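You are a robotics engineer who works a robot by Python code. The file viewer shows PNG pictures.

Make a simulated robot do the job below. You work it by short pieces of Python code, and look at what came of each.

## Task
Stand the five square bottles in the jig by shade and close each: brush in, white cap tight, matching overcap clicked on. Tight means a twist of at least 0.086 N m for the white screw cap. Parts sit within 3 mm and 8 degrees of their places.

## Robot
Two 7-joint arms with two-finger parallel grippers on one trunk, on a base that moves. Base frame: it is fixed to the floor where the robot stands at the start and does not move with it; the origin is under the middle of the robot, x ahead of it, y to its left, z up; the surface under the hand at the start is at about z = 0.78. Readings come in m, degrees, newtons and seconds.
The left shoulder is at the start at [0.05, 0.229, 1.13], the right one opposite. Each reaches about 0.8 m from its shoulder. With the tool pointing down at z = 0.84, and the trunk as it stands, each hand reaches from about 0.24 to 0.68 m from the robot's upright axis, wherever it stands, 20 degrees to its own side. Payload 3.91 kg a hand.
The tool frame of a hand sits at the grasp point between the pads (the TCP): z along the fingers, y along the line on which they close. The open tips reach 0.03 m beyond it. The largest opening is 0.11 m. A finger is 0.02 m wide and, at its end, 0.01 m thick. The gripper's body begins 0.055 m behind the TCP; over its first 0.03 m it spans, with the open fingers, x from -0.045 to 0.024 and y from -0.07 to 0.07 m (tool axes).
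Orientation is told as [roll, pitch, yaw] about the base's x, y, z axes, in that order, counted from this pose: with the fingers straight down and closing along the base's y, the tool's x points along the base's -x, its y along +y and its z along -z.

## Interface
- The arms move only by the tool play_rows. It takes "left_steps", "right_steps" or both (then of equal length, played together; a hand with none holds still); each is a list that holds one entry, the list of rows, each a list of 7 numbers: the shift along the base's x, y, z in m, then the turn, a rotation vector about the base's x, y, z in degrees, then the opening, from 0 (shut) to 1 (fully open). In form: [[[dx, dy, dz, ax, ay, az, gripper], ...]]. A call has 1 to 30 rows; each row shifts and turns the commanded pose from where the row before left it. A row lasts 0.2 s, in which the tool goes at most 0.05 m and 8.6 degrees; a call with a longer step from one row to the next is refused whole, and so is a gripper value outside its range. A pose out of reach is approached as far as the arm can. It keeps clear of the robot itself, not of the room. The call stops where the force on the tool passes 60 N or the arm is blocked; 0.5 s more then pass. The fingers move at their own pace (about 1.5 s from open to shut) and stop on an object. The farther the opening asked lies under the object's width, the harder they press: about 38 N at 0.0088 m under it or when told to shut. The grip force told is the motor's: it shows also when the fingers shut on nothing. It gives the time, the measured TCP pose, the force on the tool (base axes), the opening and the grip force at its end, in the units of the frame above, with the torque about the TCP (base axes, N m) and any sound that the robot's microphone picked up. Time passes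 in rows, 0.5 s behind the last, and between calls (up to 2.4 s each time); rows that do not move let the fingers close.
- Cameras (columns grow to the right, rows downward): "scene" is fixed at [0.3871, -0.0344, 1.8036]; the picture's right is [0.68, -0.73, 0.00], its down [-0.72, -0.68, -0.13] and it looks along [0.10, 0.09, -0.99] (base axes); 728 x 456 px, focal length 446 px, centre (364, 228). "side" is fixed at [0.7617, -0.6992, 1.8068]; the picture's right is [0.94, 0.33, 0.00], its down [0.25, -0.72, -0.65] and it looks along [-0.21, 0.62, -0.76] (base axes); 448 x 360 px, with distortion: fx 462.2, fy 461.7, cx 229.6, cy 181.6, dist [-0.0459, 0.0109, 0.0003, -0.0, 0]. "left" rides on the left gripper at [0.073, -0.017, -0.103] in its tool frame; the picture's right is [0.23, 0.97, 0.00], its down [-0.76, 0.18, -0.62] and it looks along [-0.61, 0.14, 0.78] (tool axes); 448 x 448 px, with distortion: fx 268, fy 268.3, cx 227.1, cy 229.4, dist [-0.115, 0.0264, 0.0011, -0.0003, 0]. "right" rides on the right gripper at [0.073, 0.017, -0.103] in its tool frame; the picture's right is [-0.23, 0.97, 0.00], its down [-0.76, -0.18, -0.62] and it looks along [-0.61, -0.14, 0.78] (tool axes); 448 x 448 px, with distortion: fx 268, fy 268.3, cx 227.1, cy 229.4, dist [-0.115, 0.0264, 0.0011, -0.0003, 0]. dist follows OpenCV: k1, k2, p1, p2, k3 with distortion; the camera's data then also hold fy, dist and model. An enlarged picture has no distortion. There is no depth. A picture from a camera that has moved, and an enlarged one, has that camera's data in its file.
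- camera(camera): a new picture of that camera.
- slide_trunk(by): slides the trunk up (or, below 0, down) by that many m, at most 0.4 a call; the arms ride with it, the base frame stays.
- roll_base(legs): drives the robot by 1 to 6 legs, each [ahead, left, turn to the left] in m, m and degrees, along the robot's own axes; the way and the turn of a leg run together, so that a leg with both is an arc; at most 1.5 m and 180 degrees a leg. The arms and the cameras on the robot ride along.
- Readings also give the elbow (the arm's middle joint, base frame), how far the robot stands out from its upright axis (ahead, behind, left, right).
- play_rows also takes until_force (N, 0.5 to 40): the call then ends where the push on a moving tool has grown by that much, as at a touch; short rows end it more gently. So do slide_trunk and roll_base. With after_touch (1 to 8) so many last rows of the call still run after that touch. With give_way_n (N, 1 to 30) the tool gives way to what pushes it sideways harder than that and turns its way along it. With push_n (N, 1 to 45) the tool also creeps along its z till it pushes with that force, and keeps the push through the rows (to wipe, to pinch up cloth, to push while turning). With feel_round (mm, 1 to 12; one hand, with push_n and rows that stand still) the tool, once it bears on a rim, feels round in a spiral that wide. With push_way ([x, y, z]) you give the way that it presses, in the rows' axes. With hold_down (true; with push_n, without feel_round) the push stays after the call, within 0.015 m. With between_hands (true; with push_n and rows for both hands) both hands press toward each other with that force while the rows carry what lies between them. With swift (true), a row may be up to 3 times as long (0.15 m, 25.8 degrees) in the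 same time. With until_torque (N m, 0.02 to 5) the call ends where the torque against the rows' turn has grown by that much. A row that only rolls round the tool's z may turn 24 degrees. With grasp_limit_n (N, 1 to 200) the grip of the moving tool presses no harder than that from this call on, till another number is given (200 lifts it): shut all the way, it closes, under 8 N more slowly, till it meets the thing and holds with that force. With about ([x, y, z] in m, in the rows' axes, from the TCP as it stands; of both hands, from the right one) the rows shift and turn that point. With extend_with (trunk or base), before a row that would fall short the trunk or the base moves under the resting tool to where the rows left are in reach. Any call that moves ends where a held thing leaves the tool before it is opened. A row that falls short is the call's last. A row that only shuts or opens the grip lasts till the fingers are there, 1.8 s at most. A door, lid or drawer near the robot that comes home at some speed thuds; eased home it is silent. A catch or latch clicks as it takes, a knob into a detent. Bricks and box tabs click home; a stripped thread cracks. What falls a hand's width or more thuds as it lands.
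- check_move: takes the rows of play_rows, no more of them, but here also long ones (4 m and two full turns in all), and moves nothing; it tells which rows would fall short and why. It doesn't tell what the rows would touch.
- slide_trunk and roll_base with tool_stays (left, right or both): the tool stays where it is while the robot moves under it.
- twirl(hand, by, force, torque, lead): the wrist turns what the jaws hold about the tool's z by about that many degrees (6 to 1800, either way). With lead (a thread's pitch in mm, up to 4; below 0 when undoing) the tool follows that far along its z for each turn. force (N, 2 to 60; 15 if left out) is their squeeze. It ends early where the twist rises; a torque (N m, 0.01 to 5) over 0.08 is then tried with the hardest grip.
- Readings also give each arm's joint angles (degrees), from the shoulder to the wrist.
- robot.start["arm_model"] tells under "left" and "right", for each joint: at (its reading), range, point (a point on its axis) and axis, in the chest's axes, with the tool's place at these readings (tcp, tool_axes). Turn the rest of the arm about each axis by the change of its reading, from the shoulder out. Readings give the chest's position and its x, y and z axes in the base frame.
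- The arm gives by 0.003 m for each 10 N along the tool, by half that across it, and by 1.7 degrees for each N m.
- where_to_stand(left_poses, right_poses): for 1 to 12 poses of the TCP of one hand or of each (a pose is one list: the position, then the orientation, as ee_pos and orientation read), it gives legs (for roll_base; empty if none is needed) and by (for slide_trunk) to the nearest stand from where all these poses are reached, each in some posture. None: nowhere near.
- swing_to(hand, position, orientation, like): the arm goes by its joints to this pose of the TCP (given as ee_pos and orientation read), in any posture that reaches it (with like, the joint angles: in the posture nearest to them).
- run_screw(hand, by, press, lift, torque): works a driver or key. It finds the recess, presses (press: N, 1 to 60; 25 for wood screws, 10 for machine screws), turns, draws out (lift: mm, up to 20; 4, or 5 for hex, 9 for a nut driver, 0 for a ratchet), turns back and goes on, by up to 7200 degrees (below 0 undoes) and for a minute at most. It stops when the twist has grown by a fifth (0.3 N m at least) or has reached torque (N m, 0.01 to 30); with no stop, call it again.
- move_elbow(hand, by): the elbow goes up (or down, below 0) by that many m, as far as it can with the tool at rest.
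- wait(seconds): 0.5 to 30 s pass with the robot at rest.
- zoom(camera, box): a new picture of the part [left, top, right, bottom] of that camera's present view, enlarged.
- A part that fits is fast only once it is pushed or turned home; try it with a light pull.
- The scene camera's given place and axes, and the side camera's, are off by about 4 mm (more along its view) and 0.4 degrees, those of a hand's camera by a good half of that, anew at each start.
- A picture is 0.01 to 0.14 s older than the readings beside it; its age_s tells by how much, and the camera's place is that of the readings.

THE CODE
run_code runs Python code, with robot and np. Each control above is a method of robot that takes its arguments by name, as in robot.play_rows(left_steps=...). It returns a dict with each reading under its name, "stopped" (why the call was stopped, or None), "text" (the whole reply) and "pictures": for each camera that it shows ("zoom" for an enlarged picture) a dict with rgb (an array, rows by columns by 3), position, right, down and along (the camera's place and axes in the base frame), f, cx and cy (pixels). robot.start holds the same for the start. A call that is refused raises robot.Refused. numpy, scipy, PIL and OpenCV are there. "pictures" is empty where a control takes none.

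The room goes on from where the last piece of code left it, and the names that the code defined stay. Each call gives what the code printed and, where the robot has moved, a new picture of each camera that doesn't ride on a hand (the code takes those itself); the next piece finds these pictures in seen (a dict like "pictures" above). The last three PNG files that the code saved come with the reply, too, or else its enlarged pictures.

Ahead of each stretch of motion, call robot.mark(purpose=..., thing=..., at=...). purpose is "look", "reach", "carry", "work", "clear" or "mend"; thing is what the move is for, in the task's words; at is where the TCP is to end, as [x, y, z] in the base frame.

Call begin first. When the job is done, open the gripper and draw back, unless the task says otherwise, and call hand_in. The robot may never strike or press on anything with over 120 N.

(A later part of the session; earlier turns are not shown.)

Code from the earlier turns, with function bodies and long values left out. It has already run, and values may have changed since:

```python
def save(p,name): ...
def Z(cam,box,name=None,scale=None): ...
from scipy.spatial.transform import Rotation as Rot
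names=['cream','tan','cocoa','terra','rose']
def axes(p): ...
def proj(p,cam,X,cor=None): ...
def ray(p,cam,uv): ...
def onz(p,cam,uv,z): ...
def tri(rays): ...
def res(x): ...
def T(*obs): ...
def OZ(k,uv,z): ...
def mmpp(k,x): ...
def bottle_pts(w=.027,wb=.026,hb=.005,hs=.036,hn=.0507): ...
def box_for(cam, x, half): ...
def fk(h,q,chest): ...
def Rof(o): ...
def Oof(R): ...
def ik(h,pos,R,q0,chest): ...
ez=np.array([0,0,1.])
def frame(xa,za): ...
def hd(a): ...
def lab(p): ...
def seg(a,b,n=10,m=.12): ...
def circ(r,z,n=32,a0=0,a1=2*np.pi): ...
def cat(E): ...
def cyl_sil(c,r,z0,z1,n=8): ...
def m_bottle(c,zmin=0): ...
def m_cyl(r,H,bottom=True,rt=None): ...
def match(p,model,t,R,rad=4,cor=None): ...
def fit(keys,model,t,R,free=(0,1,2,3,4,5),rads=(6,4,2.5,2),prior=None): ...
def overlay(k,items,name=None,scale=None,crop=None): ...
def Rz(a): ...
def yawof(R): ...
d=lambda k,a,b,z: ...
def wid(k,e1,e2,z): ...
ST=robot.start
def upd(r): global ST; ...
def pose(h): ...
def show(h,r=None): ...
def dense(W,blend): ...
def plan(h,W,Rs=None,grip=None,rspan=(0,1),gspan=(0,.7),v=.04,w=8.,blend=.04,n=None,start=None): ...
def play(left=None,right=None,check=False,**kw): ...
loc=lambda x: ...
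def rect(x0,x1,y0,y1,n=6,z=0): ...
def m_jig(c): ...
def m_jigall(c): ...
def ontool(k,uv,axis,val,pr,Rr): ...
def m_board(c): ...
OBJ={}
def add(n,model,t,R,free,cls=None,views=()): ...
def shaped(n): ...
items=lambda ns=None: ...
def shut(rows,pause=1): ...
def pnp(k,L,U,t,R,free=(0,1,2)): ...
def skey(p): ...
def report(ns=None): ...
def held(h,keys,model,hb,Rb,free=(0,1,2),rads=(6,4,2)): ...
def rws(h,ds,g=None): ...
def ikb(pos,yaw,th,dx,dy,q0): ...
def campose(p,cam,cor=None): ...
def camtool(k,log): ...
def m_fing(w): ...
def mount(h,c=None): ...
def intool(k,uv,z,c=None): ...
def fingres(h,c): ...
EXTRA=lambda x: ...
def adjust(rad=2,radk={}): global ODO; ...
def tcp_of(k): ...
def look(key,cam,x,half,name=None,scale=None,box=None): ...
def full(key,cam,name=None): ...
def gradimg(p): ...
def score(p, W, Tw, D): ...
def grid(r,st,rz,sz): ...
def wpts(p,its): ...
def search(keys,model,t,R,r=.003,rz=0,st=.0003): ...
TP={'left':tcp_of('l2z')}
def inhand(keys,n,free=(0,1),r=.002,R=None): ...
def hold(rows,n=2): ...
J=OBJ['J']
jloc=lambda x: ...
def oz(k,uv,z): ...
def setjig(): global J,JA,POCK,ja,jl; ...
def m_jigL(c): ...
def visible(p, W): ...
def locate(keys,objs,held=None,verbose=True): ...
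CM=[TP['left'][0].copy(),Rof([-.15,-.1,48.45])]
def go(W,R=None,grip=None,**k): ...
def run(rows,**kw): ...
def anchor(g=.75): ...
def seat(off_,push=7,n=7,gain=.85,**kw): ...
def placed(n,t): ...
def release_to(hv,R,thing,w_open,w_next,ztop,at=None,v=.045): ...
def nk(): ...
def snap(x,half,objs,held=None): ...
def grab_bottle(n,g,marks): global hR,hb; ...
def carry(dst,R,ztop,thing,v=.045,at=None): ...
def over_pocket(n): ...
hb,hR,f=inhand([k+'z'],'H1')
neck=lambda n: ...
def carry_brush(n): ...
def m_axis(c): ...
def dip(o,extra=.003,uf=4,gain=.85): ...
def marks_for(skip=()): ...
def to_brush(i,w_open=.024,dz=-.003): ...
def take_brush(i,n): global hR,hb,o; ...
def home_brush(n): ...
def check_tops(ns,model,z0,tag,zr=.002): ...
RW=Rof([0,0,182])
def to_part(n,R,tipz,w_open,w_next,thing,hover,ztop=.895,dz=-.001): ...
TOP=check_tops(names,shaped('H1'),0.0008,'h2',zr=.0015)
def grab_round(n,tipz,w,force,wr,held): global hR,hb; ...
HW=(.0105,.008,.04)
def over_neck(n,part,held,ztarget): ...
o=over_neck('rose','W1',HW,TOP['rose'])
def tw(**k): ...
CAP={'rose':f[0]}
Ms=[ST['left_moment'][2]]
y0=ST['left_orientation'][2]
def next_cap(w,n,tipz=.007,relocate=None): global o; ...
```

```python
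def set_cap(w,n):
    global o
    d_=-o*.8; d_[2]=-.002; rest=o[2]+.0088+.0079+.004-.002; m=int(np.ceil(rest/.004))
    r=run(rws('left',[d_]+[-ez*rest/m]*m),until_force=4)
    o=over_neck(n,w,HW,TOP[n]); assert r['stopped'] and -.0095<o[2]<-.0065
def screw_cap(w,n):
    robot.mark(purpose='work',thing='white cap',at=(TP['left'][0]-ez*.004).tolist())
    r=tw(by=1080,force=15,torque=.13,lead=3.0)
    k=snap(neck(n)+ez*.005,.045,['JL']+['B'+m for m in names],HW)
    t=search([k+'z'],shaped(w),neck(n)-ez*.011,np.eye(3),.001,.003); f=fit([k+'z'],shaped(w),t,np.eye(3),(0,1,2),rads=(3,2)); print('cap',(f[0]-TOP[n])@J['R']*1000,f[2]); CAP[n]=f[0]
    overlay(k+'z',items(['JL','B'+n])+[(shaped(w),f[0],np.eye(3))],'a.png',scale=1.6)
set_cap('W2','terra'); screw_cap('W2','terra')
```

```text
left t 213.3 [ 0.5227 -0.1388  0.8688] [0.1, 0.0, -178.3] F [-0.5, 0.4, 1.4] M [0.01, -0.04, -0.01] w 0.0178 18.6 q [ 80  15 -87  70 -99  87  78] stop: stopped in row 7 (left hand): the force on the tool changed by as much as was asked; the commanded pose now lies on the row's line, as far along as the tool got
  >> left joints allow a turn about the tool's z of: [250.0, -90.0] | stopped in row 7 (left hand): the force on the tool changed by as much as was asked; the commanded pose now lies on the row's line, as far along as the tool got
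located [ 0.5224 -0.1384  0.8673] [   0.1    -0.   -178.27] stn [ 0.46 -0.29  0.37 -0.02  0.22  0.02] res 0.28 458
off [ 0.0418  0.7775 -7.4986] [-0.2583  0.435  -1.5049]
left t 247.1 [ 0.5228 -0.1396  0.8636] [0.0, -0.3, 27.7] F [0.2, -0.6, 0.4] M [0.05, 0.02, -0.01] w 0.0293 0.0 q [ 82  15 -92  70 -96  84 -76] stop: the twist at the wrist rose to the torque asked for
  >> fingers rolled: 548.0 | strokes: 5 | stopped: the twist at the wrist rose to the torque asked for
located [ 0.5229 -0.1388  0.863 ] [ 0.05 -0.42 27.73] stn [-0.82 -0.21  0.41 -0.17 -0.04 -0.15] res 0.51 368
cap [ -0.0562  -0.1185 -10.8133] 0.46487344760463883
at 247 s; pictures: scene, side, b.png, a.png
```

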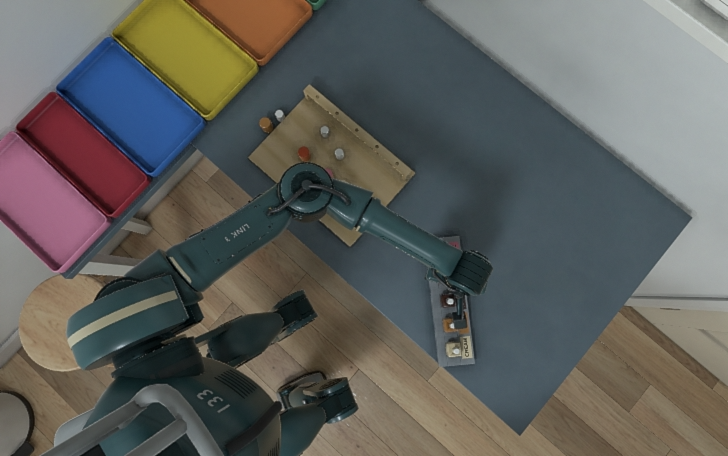

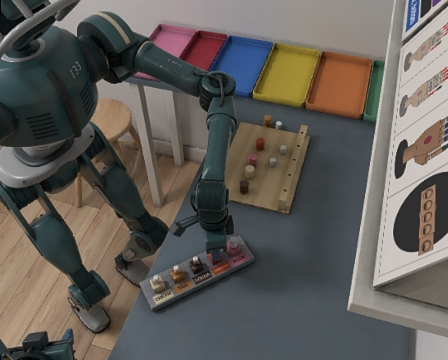

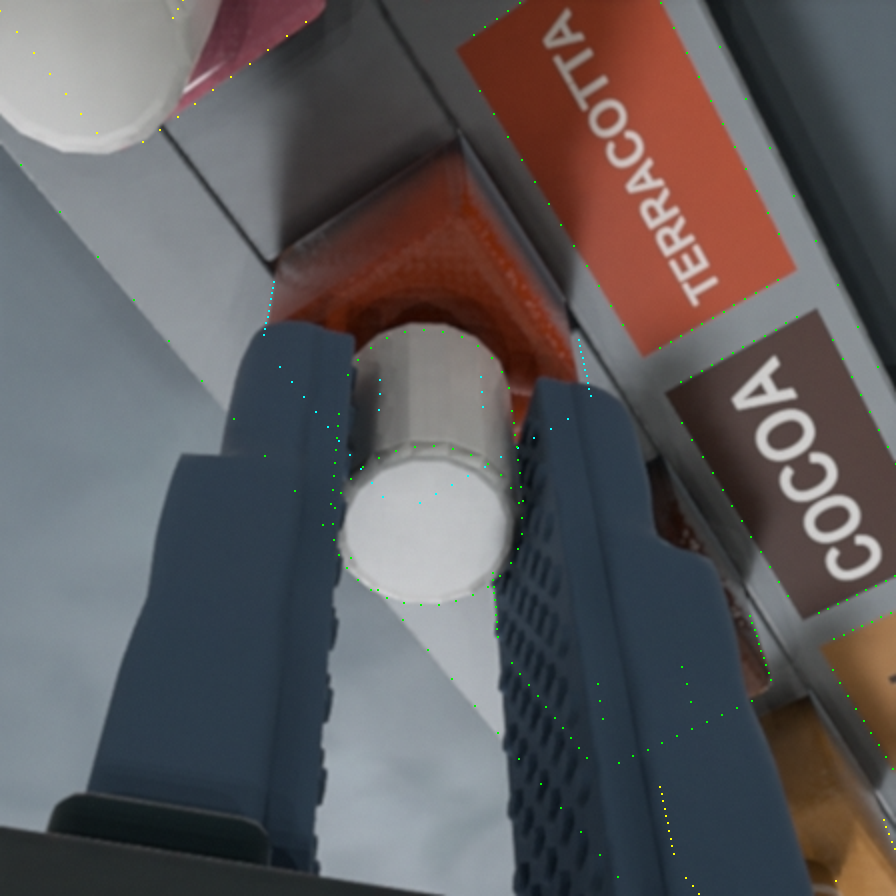

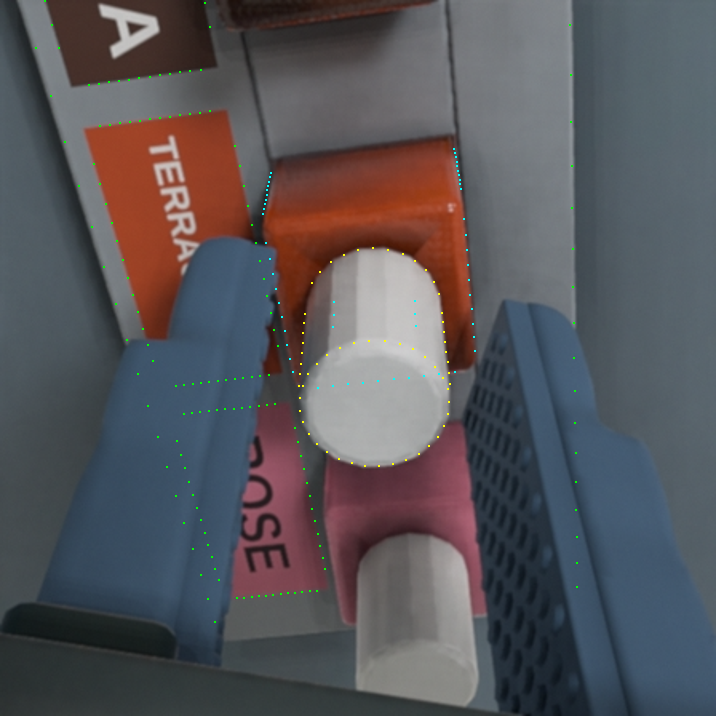

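```python
next_cap('W3','cocoa')
```

```text
left t 252.7 [0.5678 0.2275 0.8565] [0.3, -0.1, -178.0] F [-0.1, -0.2, -0.5] M [-0.02, -0.02, 0.02] w 0.0336 0.1 q [ 76  70 -87  93 -95  80  46] stop: None
  >> left joints allow a turn about the tool's z of: [220.0, -120.0]
located [0.568  0.2288 0.8559] [   0.23    0.06 -177.97] stn [-0.59 -0.41 -0.07  0.02 -0.23 -0.11] res 0.5 363
true-cmd [-0.29  1.97 -1.53]
W3 at [-0.0066 -0.01    0.    ] 0.5
left t 253.7 [0.5691 0.2267 0.8263] [-0.3, -0.3, -177.9] F [-0.8, 0.0, 0.5] M [0.0, 0.0, -0.02] w 0.0296 0.0 q [ 73  68 -88  91 -96  77  46] stop: None
  >> left joints allow a turn about the tool's z of: [220.0, -120.0]
located [0.5689 0.2262 0.8274] [  -0.21   -0.35 -178.03] stn [ 0.74  0.37 -0.58 -0.36  0.2   0.02] res 0.48 244
to centre [-0.5684  0.6039  0.    ]
left t 254.9 [0.5694 0.2264 0.8274] [0.1, 0.0, -177.6] F [-0.3, 0.1, 0.7] M [-0.02, -0.02, 0.0] w 0.0179 18.0 q [ 73  68 -88  91 -96  76  47] stop: None
  >> left joints allow a turn about the tool's z of: [220.0, -120.0]
located [0.5683 0.2266 0.8273] [   0.11   -0.01 -177.65] stn [ 0.2   0.29  0.34 -0.2  -0.16 -0.02] res 0.51 118
moved [-0.4463 -0.4208  0.    ] in tool [-0.4727  0.1168 38.8822] 0.0 0.61
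left t 258.1 [ 0.4871 -0.1792  0.8871] [0.2, 0.0, -177.6] F [-1.5, -0.3, -0.1] M [-0.04, -0.01, -0.02] w 0.0179 18.6 q [ 82   9 -88  70 -97  88  84] stop: None
  >> left joints allow a turn about the tool's z of: [250.0, -90.0]
located [ 0.486  -0.1785  0.8863] [   0.12   -0.03 -177.64] stn [-0.11  0.22  0.87 -0.05  0.27 -0.37] res 0.37 449
off [-1.7949  1.5349  0.297 ] [-2.323  -0.2407 -3.7036]
at 258 s; pictures: scene, side, a.png, b.png
```

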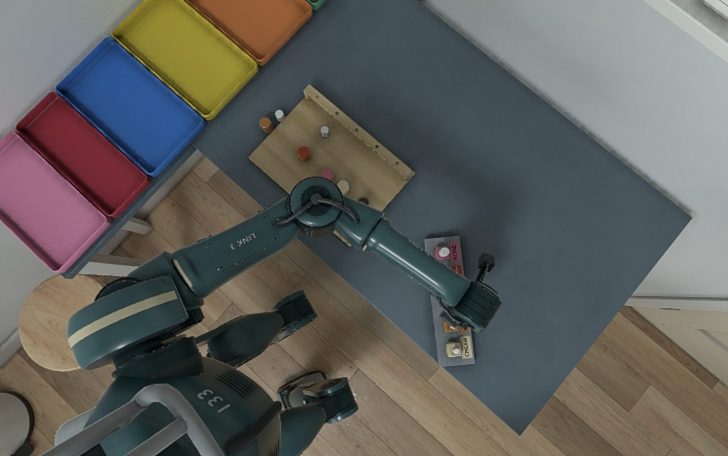

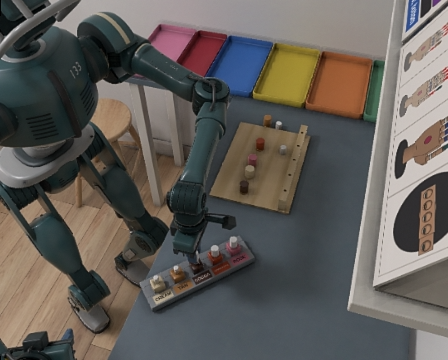

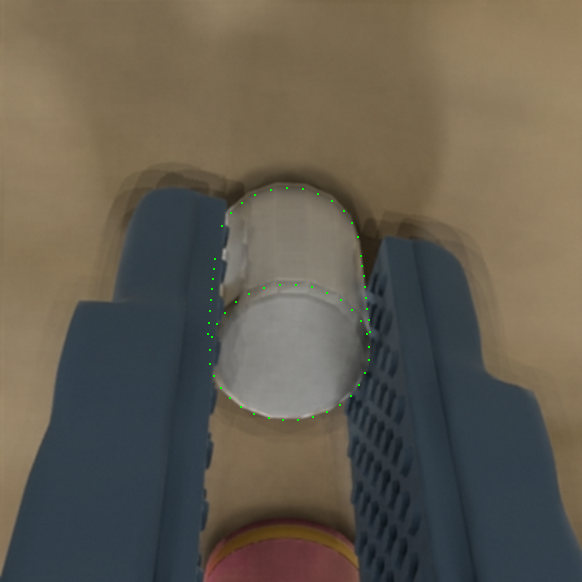

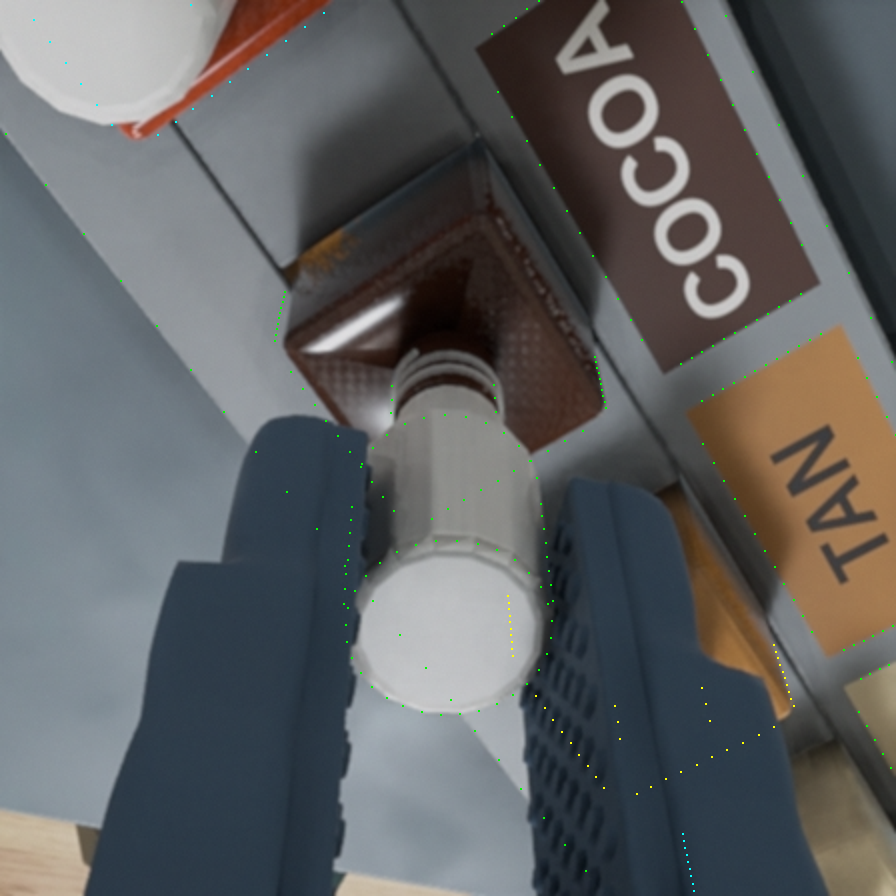

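```python
d_=-o*.85; d_[2]=.0005; run(rws('left',[d_*.6,d_*.4]))
o=over_neck('cocoa','W3',HW,TOP['cocoa']+ez*.0088); assert np.linalg.norm(o[:2])<.0013
set_cap('W3','cocoa'); screw_cap('W3','cocoa')
```

```text
left t 258.6 [ 0.4884 -0.1786  0.8879] [0.2, 0.0, -177.6] F [0.4, 0.0, -0.5] M [0.02, -0.02, -0.02] w 0.0179 18.7 q [ 83   9 -88  70 -97  88  84] stop: None
  >> left joints allow a turn about the tool's z of: [250.0, -90.0]
located [ 0.4877 -0.1784  0.8869] [   0.15   -0.03 -177.52] stn [-0.33 -0.31  0.38  0.08 -0.14  0.12] res 0.39 462
off [-0.5892  0.3438  0.9604] [-2.6227 -0.3842 -3.5403]
left t 259.8 [ 0.49   -0.1773  0.8874] [0.2, 0.0, -177.6] F [0.6, -0.2, 0.6] M [0.0, 0.01, 0.0] w 0.0179 19.0 q [ 82   9 -88  70 -97  88  84] stop: stopped in row 3 (left hand): the force on the tool changed by as much as was asked; the commanded pose now lies on the row's line, as far along as the tool got
  >> left joints allow a turn about the tool's z of: [250.0, -90.0] | stopped in row 3 (left hand): the force on the tool changed by as much as was asked; the commanded pose now lies on the row's line, as far along as the tool got
located [ 0.4896 -0.1775  0.8866] [   0.13   -0.08 -177.51] stn [ 0.45 -0.05  0.59 -0.   -0.01  0.25] res 0.36 450
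off [ 1.2866 -0.4741  9.4192] [-0.4167 -0.238  -0.8281]
Traceback (most recent call last):
  File "code79", line 4, in <module>
    set_cap('W3','cocoa'); screw_cap('W3','cocoa')
    ~~~~~~~^^^^^^^^^^^^^^
  File "code77", line 6, in set_cap
    o=over_neck(n,w,HW,TOP[n]); assert r['stopped'] and -.0095<o[2]<-.0065
                                       ^^^^^^^^^^^^^^^^^^^^^^^^^^^^^^^^^^^
AssertionError
at 260 s; pictures: scene, side, b.png
```

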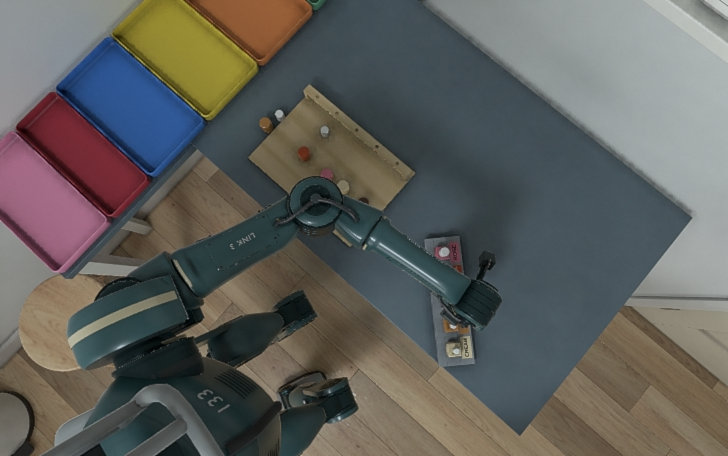

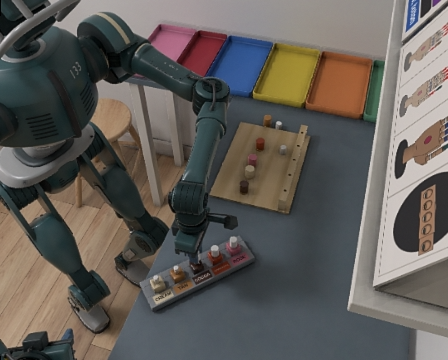

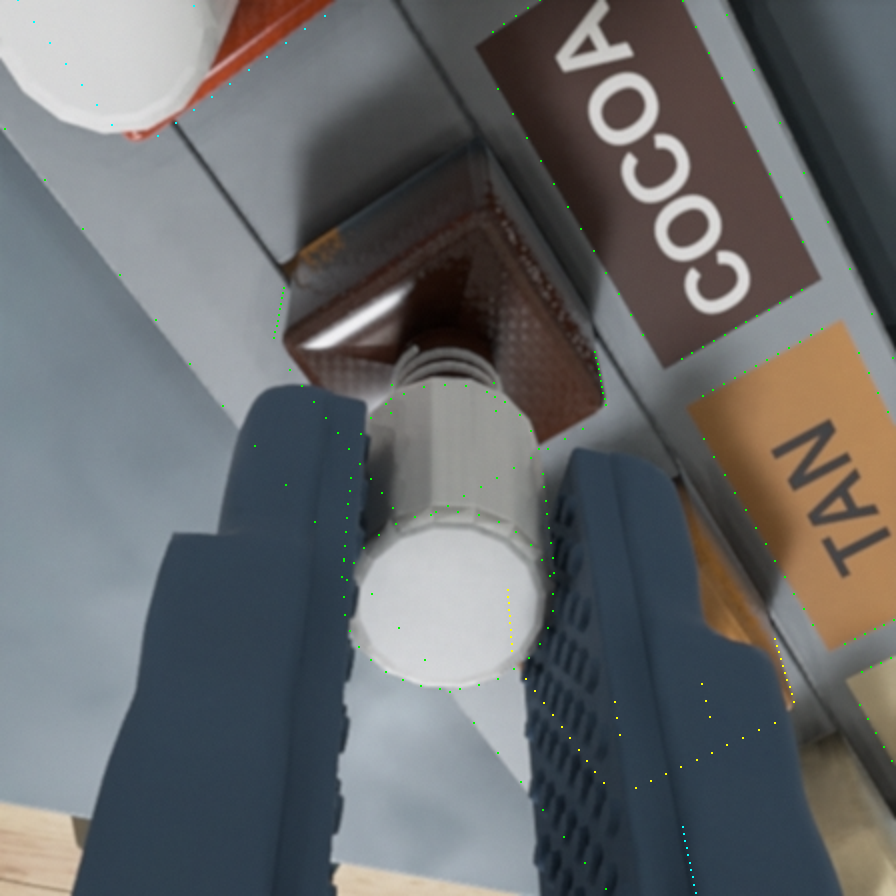

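```python
d_=-o*.8; d_[2]=.0008; run(rws('left',[d_]))
o=over_neck('cocoa','W3',HW,TOP['cocoa']+ez*.0088)
```

```text
left t 260.3 [ 0.4891 -0.1795  0.8871] [0.1, 0.0, -177.6] F [0.0, -1.0, 0.3] M [0.04, -0.03, 0.02] w 0.0179 18.3 q [ 82   9 -88  70 -97  88  84] stop: None
  >> left joints allow a turn about the tool's z of: [250.0, -90.0]
located [ 0.4892 -0.1778  0.8866] [   0.12   -0.08 -177.57] stn [-0.28 -0.71  0.59  0.16  0.03 -0.09] res 0.36 452
off [ 0.7847 -0.3557  0.6724] [ 0.1314 -0.0232 -1.575 ]
at 260 s; pictures: scene, side, b.png
```

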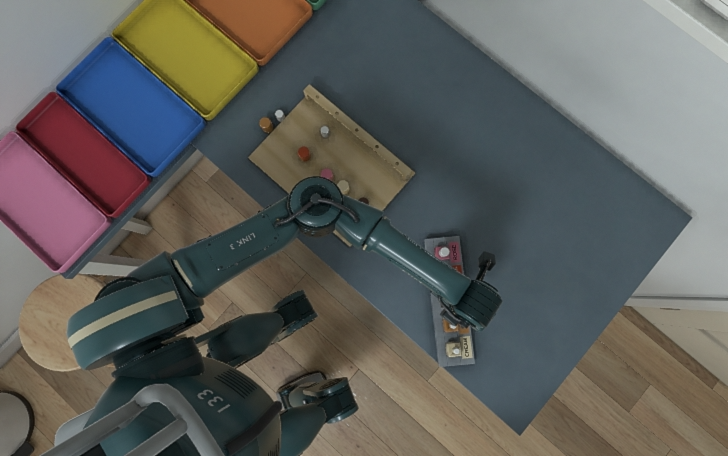

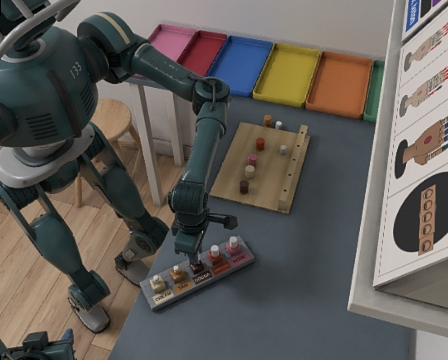

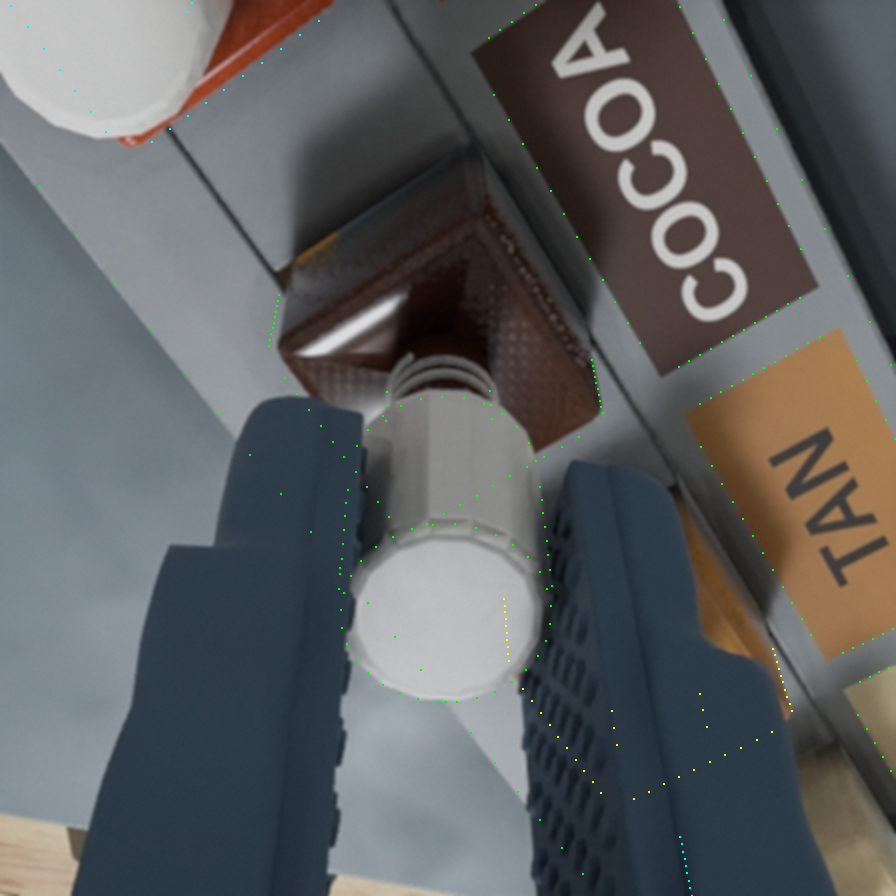

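```python
d_=-o*1.1; d_[2]=.0003
run(rws('left',[d_,ez*0]+[-ez*.0035]*6),until_force=4)
o=over_neck('cocoa','W3',HW,TOP['cocoa'])
```

```text
left t 262.7 [ 0.4896 -0.1781  0.8688] [0.1, 0.0, -177.6] F [0.6, -0.4, -0.3] M [0.03, 0.0, -0.01] w 0.0179 19.2 q [ 81   9 -89  69 -98  86  84] stop: stopped in row 8 (left hand): the force on the tool changed by as much as was asked; the commanded pose now lies on the row's line, as far along as the tool got
  >> left joints allow a turn about the tool's z of: [250.0, -90.0] | stopped in row 8 (left hand): the force on the tool changed by as much as was asked; the commanded pose now lies on the row's line, as far along as the tool got
located [ 0.4882 -0.1782  0.8689] [   0.11   -0.01 -177.6 ] stn [ 0.56  0.4   0.67 -0.09  0.38 -0.13] res 0.36 438
off [-0.1217  0.0734 -8.3009] [-1.4098 -0.144   0.0524]
at 263 s; pictures: scene, side, b.png
```

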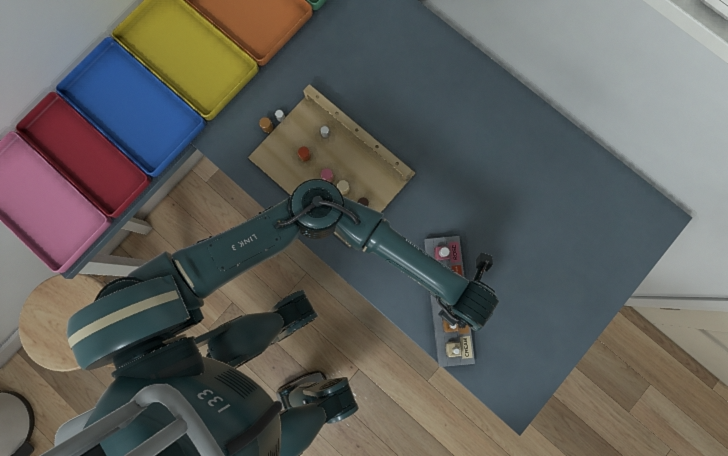

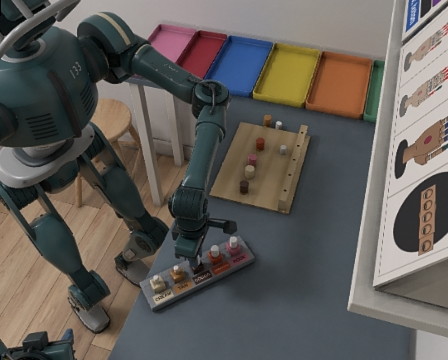

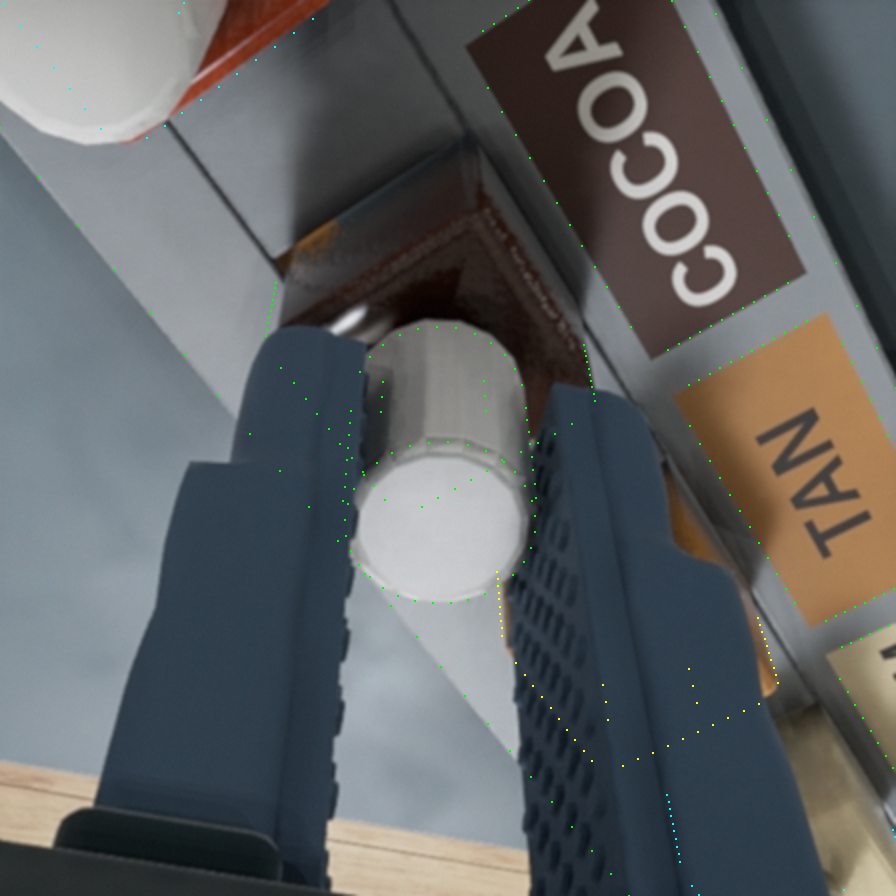

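```python
screw_cap('W3','cocoa'); assert 'rose to the torque' in ST['stopped']
def next_cap(w,n,tipz=.007):
    global o
    q7=ST['left_joint angles'][6]; y=ST['left_orientation'][2]; dy=(182-y+180)%360-180; assert -40<q7+dy<140,(q7,dy)
    CM[1]=pose('left')[1]
    k=to_part(w,RW,tipz,.030,.034,'white cap',.032,ztop=.90,dz=0)
    grab_round(w,tipz,.030,20,(.016,.021),HW)
    tgt=TOP[n]+ez*.0088; dst=tgt+ez*.009-RW@hb
    carry(dst,RW,.918,'white cap',at=dst-ez*.026)
    o=over_neck(n,w,HW,tgt)
next_cap('W4','tan')
```

```text
left t 295.6 [ 0.489  -0.1786  0.8652] [0.3, -0.1, 30.7] F [0.3, -0.1, -0.2] M [-0.02, -0.01, -0.04] w 0.0292 0.1 q [ 83   8 -93  69 -95  84 -68] stop: the twist at the wrist rose to the torque asked for
  >> fingers rolled: 548.0 | strokes: 5 | stopped: the twist at the wrist rose to the torque asked for
located [ 0.4877 -0.1783  0.8651] [ 0.23  0.01 30.47] stn [ 0.5   0.02 -0.29 -0.01  0.3  -0.23] res 0.4 381
cap [ -0.06     0.2936 -10.3846] 0.47444081066456956
left t 301.1 [0.5842 0.2874 0.8574] [0.4, 0.2, -178.0] F [1.0, 0.0, 0.1] M [-0.02, 0.01, 0.0] w 0.0328 0.0 q [ 78  74 -90  86 -92  78  35] stop: None
  >> left joints allow a turn about the tool's z of: [200.0, -130.0]
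located [0.5844 0.2881 0.8572] [   0.33    0.22 -178.02] stn [-0.67 -0.42  0.25 -0.06 -0.08 -0.02] res 0.5 338
true-cmd [ 0.1  -0.32 -0.28]
W4 at [ 0.0544 -0.0065  0.    ] 0.73
left t 302.1 [0.5856 0.2881 0.8249] [0.4, 0.3, -178.0] F [-1.2, 0.2, 0.2] M [0.02, 0.0, 0.01] w 0.0296 0.0 q [ 74  72 -91  84 -93  73  35] stop: None
  >> left joints allow a turn about the tool's z of: [200.0, -130.0]
located [0.5852 0.2894 0.826 ] [   0.32    0.34 -177.98] stn [-0.27  0.48 -0.69 -0.34 -0.05  0.09] res 0.47 213
to centre [-0.8226 -0.9156  0.    ]
left t 303.4 [0.584  0.2883 0.8256] [0.3, 0.3, -177.9] F [0.0, -0.1, -0.5] M [-0.02, 0.02, 0.02] w 0.0183 18.8 q [ 74  72 -91  84 -93  73  35] stop: None
  >> left joints allow a turn about the tool's z of: [200.0, -130.0]
located [0.584  0.2883 0.8251] [   0.27    0.16 -178.  ] stn [ 0.32 -0.61  0.18  0.05  0.15  0.24] res 0.36 98
moved [-0.169  -0.0812  0.    ] in tool [ 0.0898 -0.2091 36.6574] 0.0 0.78
left t 307.1 [ 0.4529 -0.22    0.8921] [0.1, 0.3, -177.9] F [0.5, 0.1, -0.3] M [0.0, 0.0, -0.01] w 0.0181 18.5 q [ 85   2 -90  68 -95  87  89] stop: None
  >> left joints allow a turn about the tool's z of: [260.0, -80.0]
located [ 0.4527 -0.2188  0.8922] [   0.09    0.29 -177.92] stn [-0.13  0.03  0.1   0.11  0.05 -0.14] res 0.39 399
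off [-2.3895 -0.4499  8.4689] [-1.4307 -2.0345 -0.5317]
at 307 s; pictures: scene, side, a.png, b.png
```

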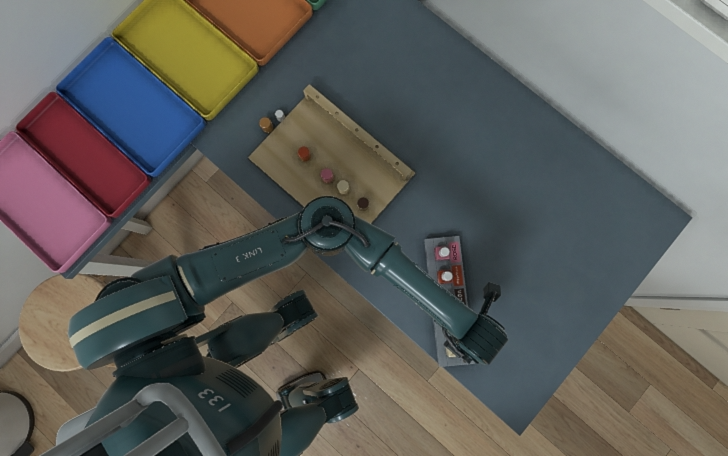

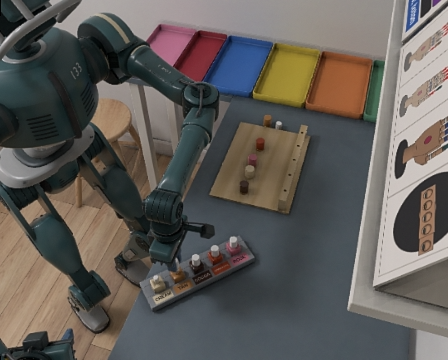

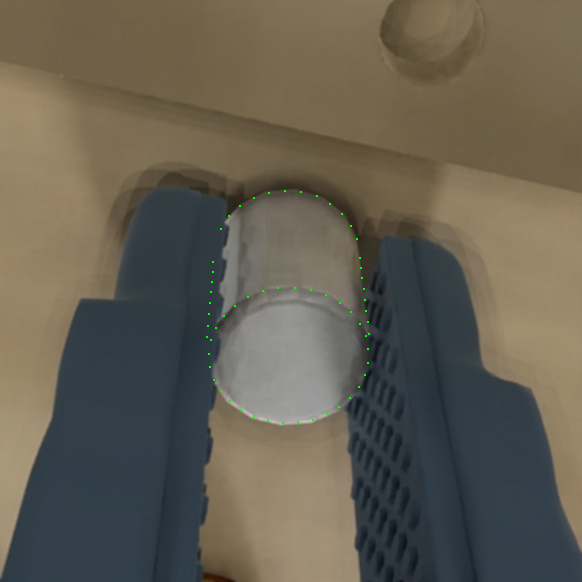

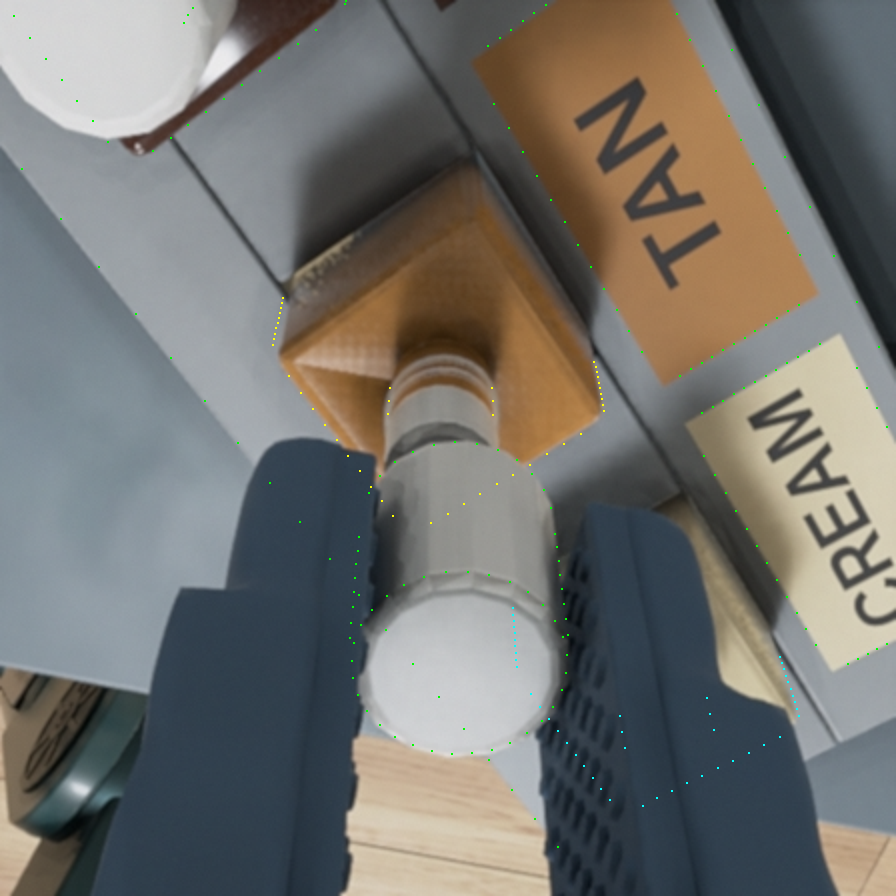

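```python
def approach(n,part,held,tgt,gap=.0025):
    global o
    d_=-o*.8; d_[2]=-(o[2]-gap); run(rws('left',[d_*[.7,.7,.6],d_*[.3,.3,.4]])); o=over_neck(n,part,held,tgt)
def set_cap(w,n):
    global o
    d_=-o*.9; d_[2]=-.0005; rest=o[2]+.0088+.0079+.004; m=int(np.ceil(rest/.004))
    r=run(rws('left',[d_]+[-ez*rest/m]*m),until_force=4)
    o=over_neck(n,w,HW,TOP[n]); assert r['stopped'] and -.0095<o[2]<-.0065
approach('tan','W4',HW,TOP['tan']+ez*.0088); assert np.linalg.norm(o[:2])<.0016
set_cap('W4','tan'); screw_cap('W4','tan')
```

```text
left t 307.9 [ 0.4541 -0.2163  0.886 ] [0.1, 0.3, -177.9] F [-0.2, 0.7, -0.6] M [0.01, 0.02, 0.01] w 0.0181 18.3 q [ 84   2 -91  68 -95  87  88] stop: None
  >> left joints allow a turn about the tool's z of: [260.0, -80.0]
located [ 0.4537 -0.2166  0.8858] [   0.17    0.26 -177.97] stn [ 0.6   0.03  0.59 -0.01  0.15  0.09] res 0.3 387
off [-0.1558  0.2285  2.0513] [-1.4395 -1.5314 -0.9802]
left t 310.0 [ 0.4536 -0.2171  0.8677] [0.2, 0.3, -177.9] F [0.6, -0.2, 0.3] M [0.02, 0.02, 0.01] w 0.0181 18.6 q [ 83   2 -92  67 -96  85  88] stop: stopped in row 7 (left hand): the force on the tool changed by as much as was asked; the commanded pose now lies on the row's line, as far along as the tool got
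  >> left joints allow a turn about the tool's z of: [260.0, -80.0] | stopped in row 7 (left hand): the force on the tool changed by as much as was asked; the commanded pose now lies on the row's line, as far along as the tool got
located [ 0.4538 -0.2166  0.8672] [   0.15    0.28 -177.95] stn [ 0.26 -0.22  0.25  0.14  0.08  0.05] res 0.26 359
off [-0.0535  0.1897 -7.7799] [ 0.1849  0.5193 -0.5239]
left t 343.3 [ 0.4544 -0.2163  0.8638] [-0.7, -0.6, 30.7] F [-0.3, 0.7, 0.5] M [0.01, -0.02, 0.0] w 0.0294 0.1 q [ 84   2 -95  68 -94  82 -62] stop: the twist at the wrist rose to the torque asked for
  >> fingers rolled: 558.0 | strokes: 5 | stopped: the twist at the wrist rose to the torque asked for
located [ 0.4537 -0.2164  0.8637] [-0.77 -0.63 30.82] stn [-0.02 -0.31 -0.32 -0.19  0.1   0.15] res 0.37 365
cap [ -0.8988   0.155  -11.2812] 0.39133920330973676
at 343 s; pictures: scene, side, b.png, a.png
```

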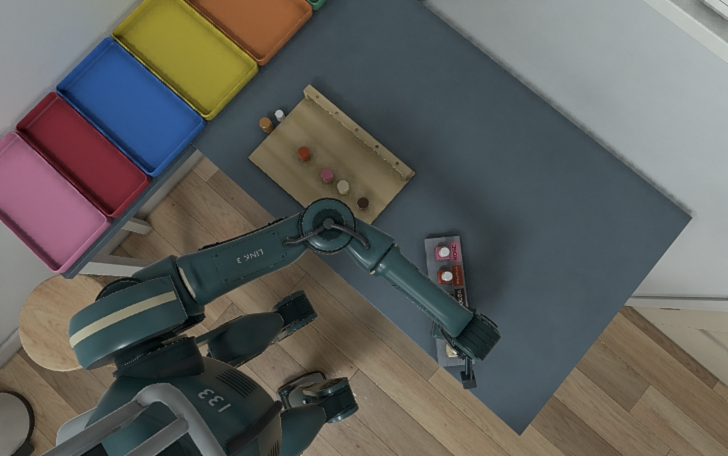

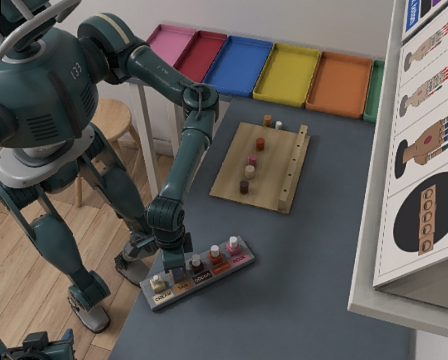

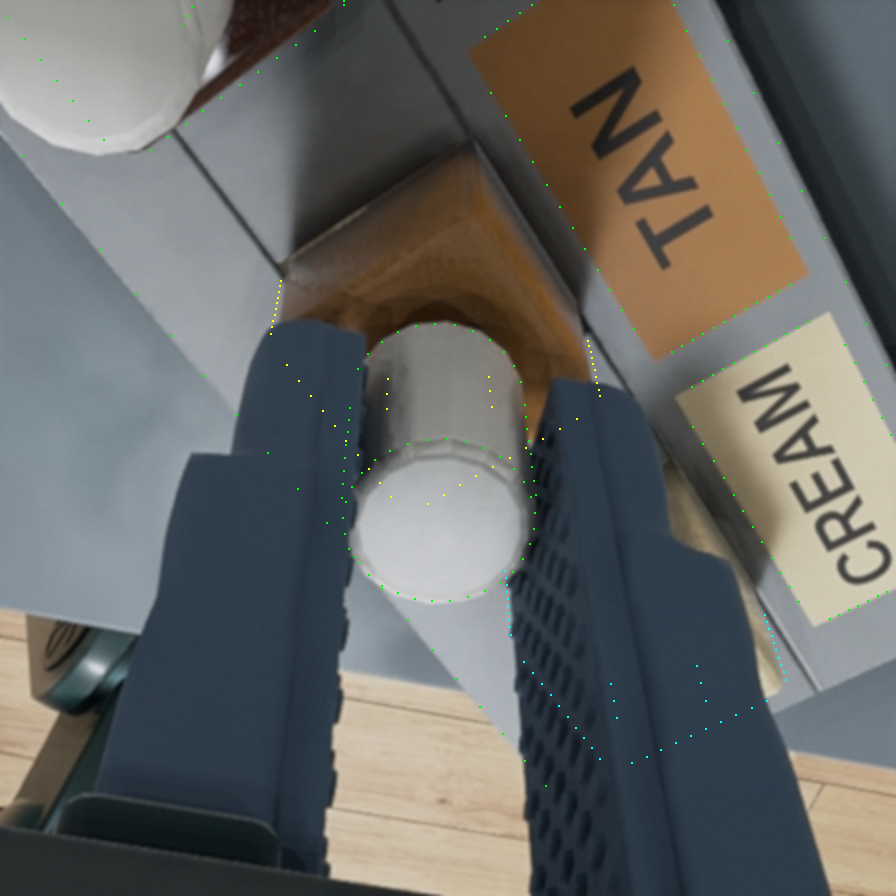

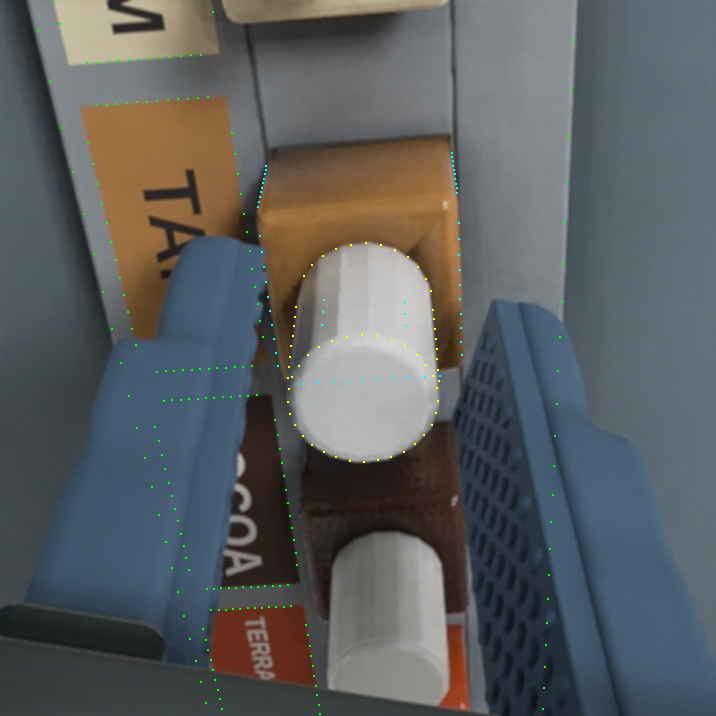

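```python
def grab_round(n,tipz,w,force,wr,held,R=None):
    global hb,hR
    ob=OBJ[n]; g=ob['t']+ez*(.03+tipz); R=CM[1].copy(); dR=Rot.from_matrix(TP['left'][1]@R.T).as_rotvec()
    if np.degrees(np.linalg.norm(dR[:2]))>.4: CM[1]=Rot.from_rotvec(dR*.8).as_matrix()@R
    run(go([g+ez*.015,g],R,w,v=.016))
    k=snap(ob['t']+ez*.012,.035,marks_for()); e=g-TP['left'][0]; e[2]=0; print('to centre',e*1000)
    rows=np.zeros((1,7)) if np.linalg.norm(e)<.0007 else shut(rws('left',[e*.9]),0)
    run(rows,grasp_limit_n=force); assert wr[0]<ST['left_gripper_width']<wr[1]
    ob['gone']=1
    k=snap(ob['t']+ez*.012,.035,marks_for(),held); CM[0]=TP['left'][0].copy(); hb,hR,f=inhand([k+'z'],n)
    overlay(k+'z',[(shaped(n),f[0],f[1])],'a.png',scale=1.3)
next_cap('W5','cream',tipz=.011)
```

```text
left t 348.9 [0.5416 0.396  0.8551] [0.0, -0.1, -178.0] F [0.3, -0.8, -0.2] M [0.0, -0.04, 0.05] w 0.0329 0.0 q [ 76  88 -91  88 -90  75  22] stop: None
  >> left joints allow a turn about the tool's z of: [190.0, -150.0]
located [0.541  0.3975 0.8548] [   0.13   -0.19 -178.02] stn [-0.86 -0.79  0.33  0.09 -0.53  0.27] res 0.54 329
true-cmd [-0.68  1.4   1.14]
W5 at [-0.0858  0.0838  0.    ] 0.79
left t 350.0 [0.5423 0.3959 0.8223] [0.2, -0.3, -177.7] F [0.3, 0.2, -0.7] M [-0.01, 0.03, 0.01] w 0.0297 0.1 q [ 73  86 -93  85 -89  70  22] stop: None
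  >> left joints allow a turn about the tool's z of: [190.0, -150.0]
located [0.5423 0.3966 0.8223] [   0.07   -0.39 -177.78] stn [ 0.67 -0.4  -0.58 -0.03  0.13 -0.07] res 0.65 230
to centre [-0.7542 -0.3763  0.    ]
left t 351.1 [0.5411 0.3951 0.8215] [0.2, -0.2, -177.7] F [-0.7, -0.3, -0.1] M [-0.01, 0.01, 0.01] w 0.0183 17.8 q [ 73  86 -93  86 -89  70  22] stop: None
  >> left joints allow a turn about the tool's z of: [190.0, -150.0]
located [0.5413 0.3958 0.8218] [  -0.02   -0.16 -177.69] stn [-0.03  0.06 -0.11 -0.05  0.03  0.05] res 0.64 87
moved [-0.0946 -1.0887  0.    ] in tool [ 0.2561  0.6489 41.1521] 0.0 0.71
left t 355.4 [ 0.4213 -0.2562  0.8953] [0.3, -0.2, -177.7] F [-0.1, 0.7, 0.3] M [-0.01, -0.01, -0.02] w 0.0183 17.1 q [ 83  -5 -89  63 -97  89  91] stop: None
  >> left joints allow a turn about the tool's z of: [260.0, -80.0]
located [ 0.4202 -0.2561  0.8951] [   0.23   -0.14 -177.89] stn [ 0.23 -0.12  0.6   0.08  0.22 -0.09] res 0.28 311
off [-0.6645 -0.9797  7.1488] [ 0.3845 -0.9788 -1.8537]
at 355 s; pictures: scene, side, a.png, b.png
```

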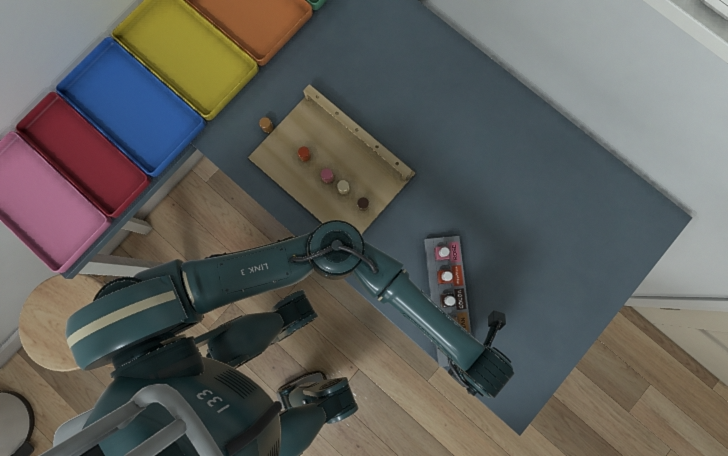

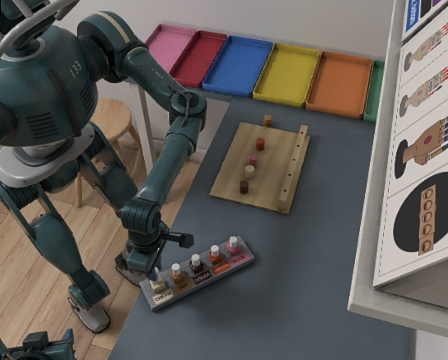

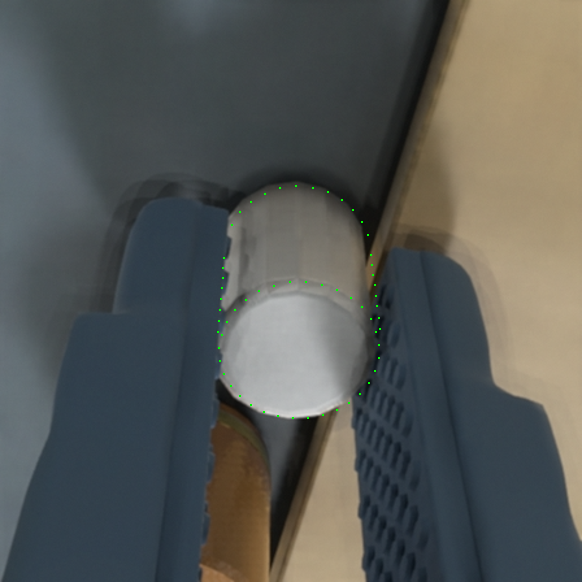

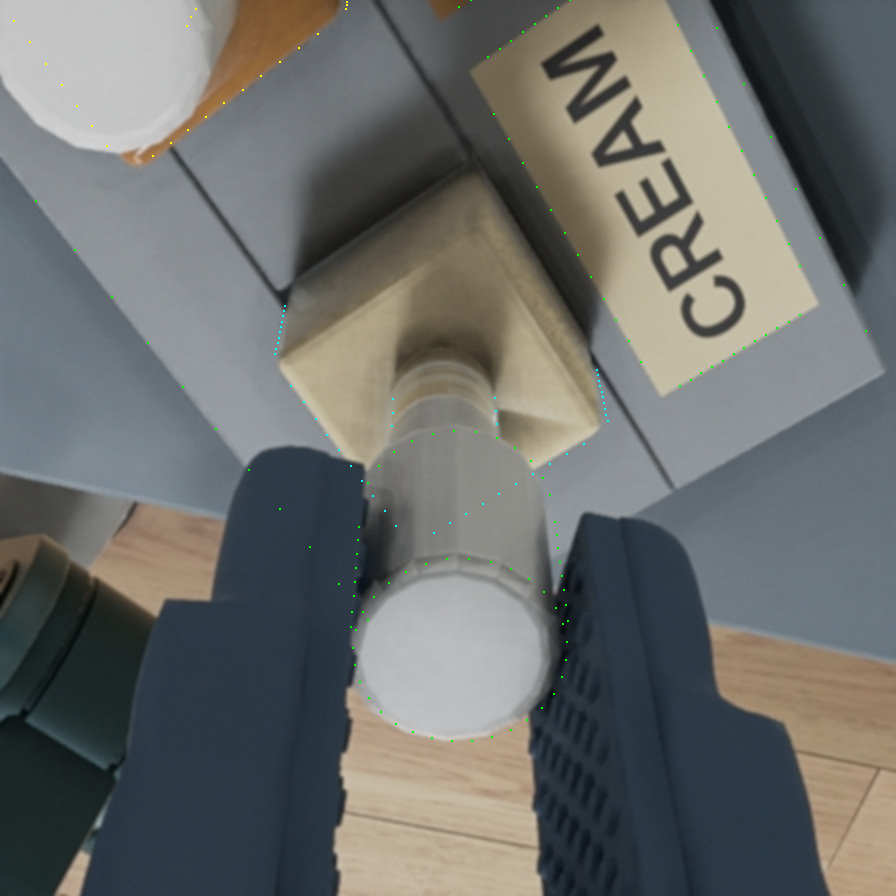

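```python
hb[1]=.0001; tgt=TOP['cream']+ez*.0088; o=TP['left'][0]+TP['left'][1]@hb-tgt
approach('cream','W5',HW,tgt); assert np.linalg.norm(o[:2])<.0016
set_cap('W5','cream'); screw_cap('W5','cream')
```

```text
left t 356.0 [ 0.42   -0.2551  0.8916] [0.2, -0.2, -177.7] F [0.2, -0.8, -0.3] M [0.02, -0.02, -0.02] w 0.0183 17.6 q [ 83  -5 -89  63 -97  88  91] stop: None
  >> left joints allow a turn about the tool's z of: [260.0, -80.0]
located [ 0.4198 -0.2552  0.8905] [   0.12   -0.28 -177.83] stn [ 0.68 -0.53  0.15  0.22  0.29 -0.  ] res 0.32 306
off [0.1214 0.4201 2.5607] [ 0.2037 -0.5622 -1.7923]
left t 358.1 [ 0.4209 -0.2568  0.8719] [0.2, -0.2, -177.7] F [-1.3, -0.2, 1.5] M [0.0, 0.01, 0.03] w 0.0183 17.4 q [ 81  -6 -90  62 -98  86  91] stop: stopped in row 7 (left hand): the force on the tool changed by as much as was asked; the commanded pose now lies on the row's line, as far along as the tool got
  >> left joints allow a turn about the tool's z of: [260.0, -80.0] | stopped in row 7 (left hand): the force on the tool changed by as much as was asked; the commanded pose now lies on the row's line, as far along as the tool got
located [ 0.4195 -0.2557  0.8714] [   0.1    -0.14 -177.79] stn [-0.15  0.09  1.44 -0.04 -0.04  0.07] res 0.26 281
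off [-0.3886  0.3449 -7.797 ] [-1.4463  1.1074 -0.5168]
left t 398.4 [ 0.4191 -0.2561  0.8675] [-0.2, -0.3, 32.3] F [-0.2, 0.6, 0.3] M [-0.01, 0.02, -0.03] w 0.0298 0.1 q [ 84  -6 -96  62 -93  82 -58] stop: the twist at the wrist rose to the torque asked for
  >> fingers rolled: 551.0 | strokes: 6 | stopped: the twist at the wrist rose to the torque asked for
located [ 0.4195 -0.2557  0.8669] [-0.28 -0.33 32.19] stn [-0.51 -0.27  0.61 -0.2   0.13 -0.12] res 0.45 229
cap [ -0.5619   0.3677 -11.7915] 0.481781325501279
at 398 s; pictures: scene, side, b.png, a.png
```

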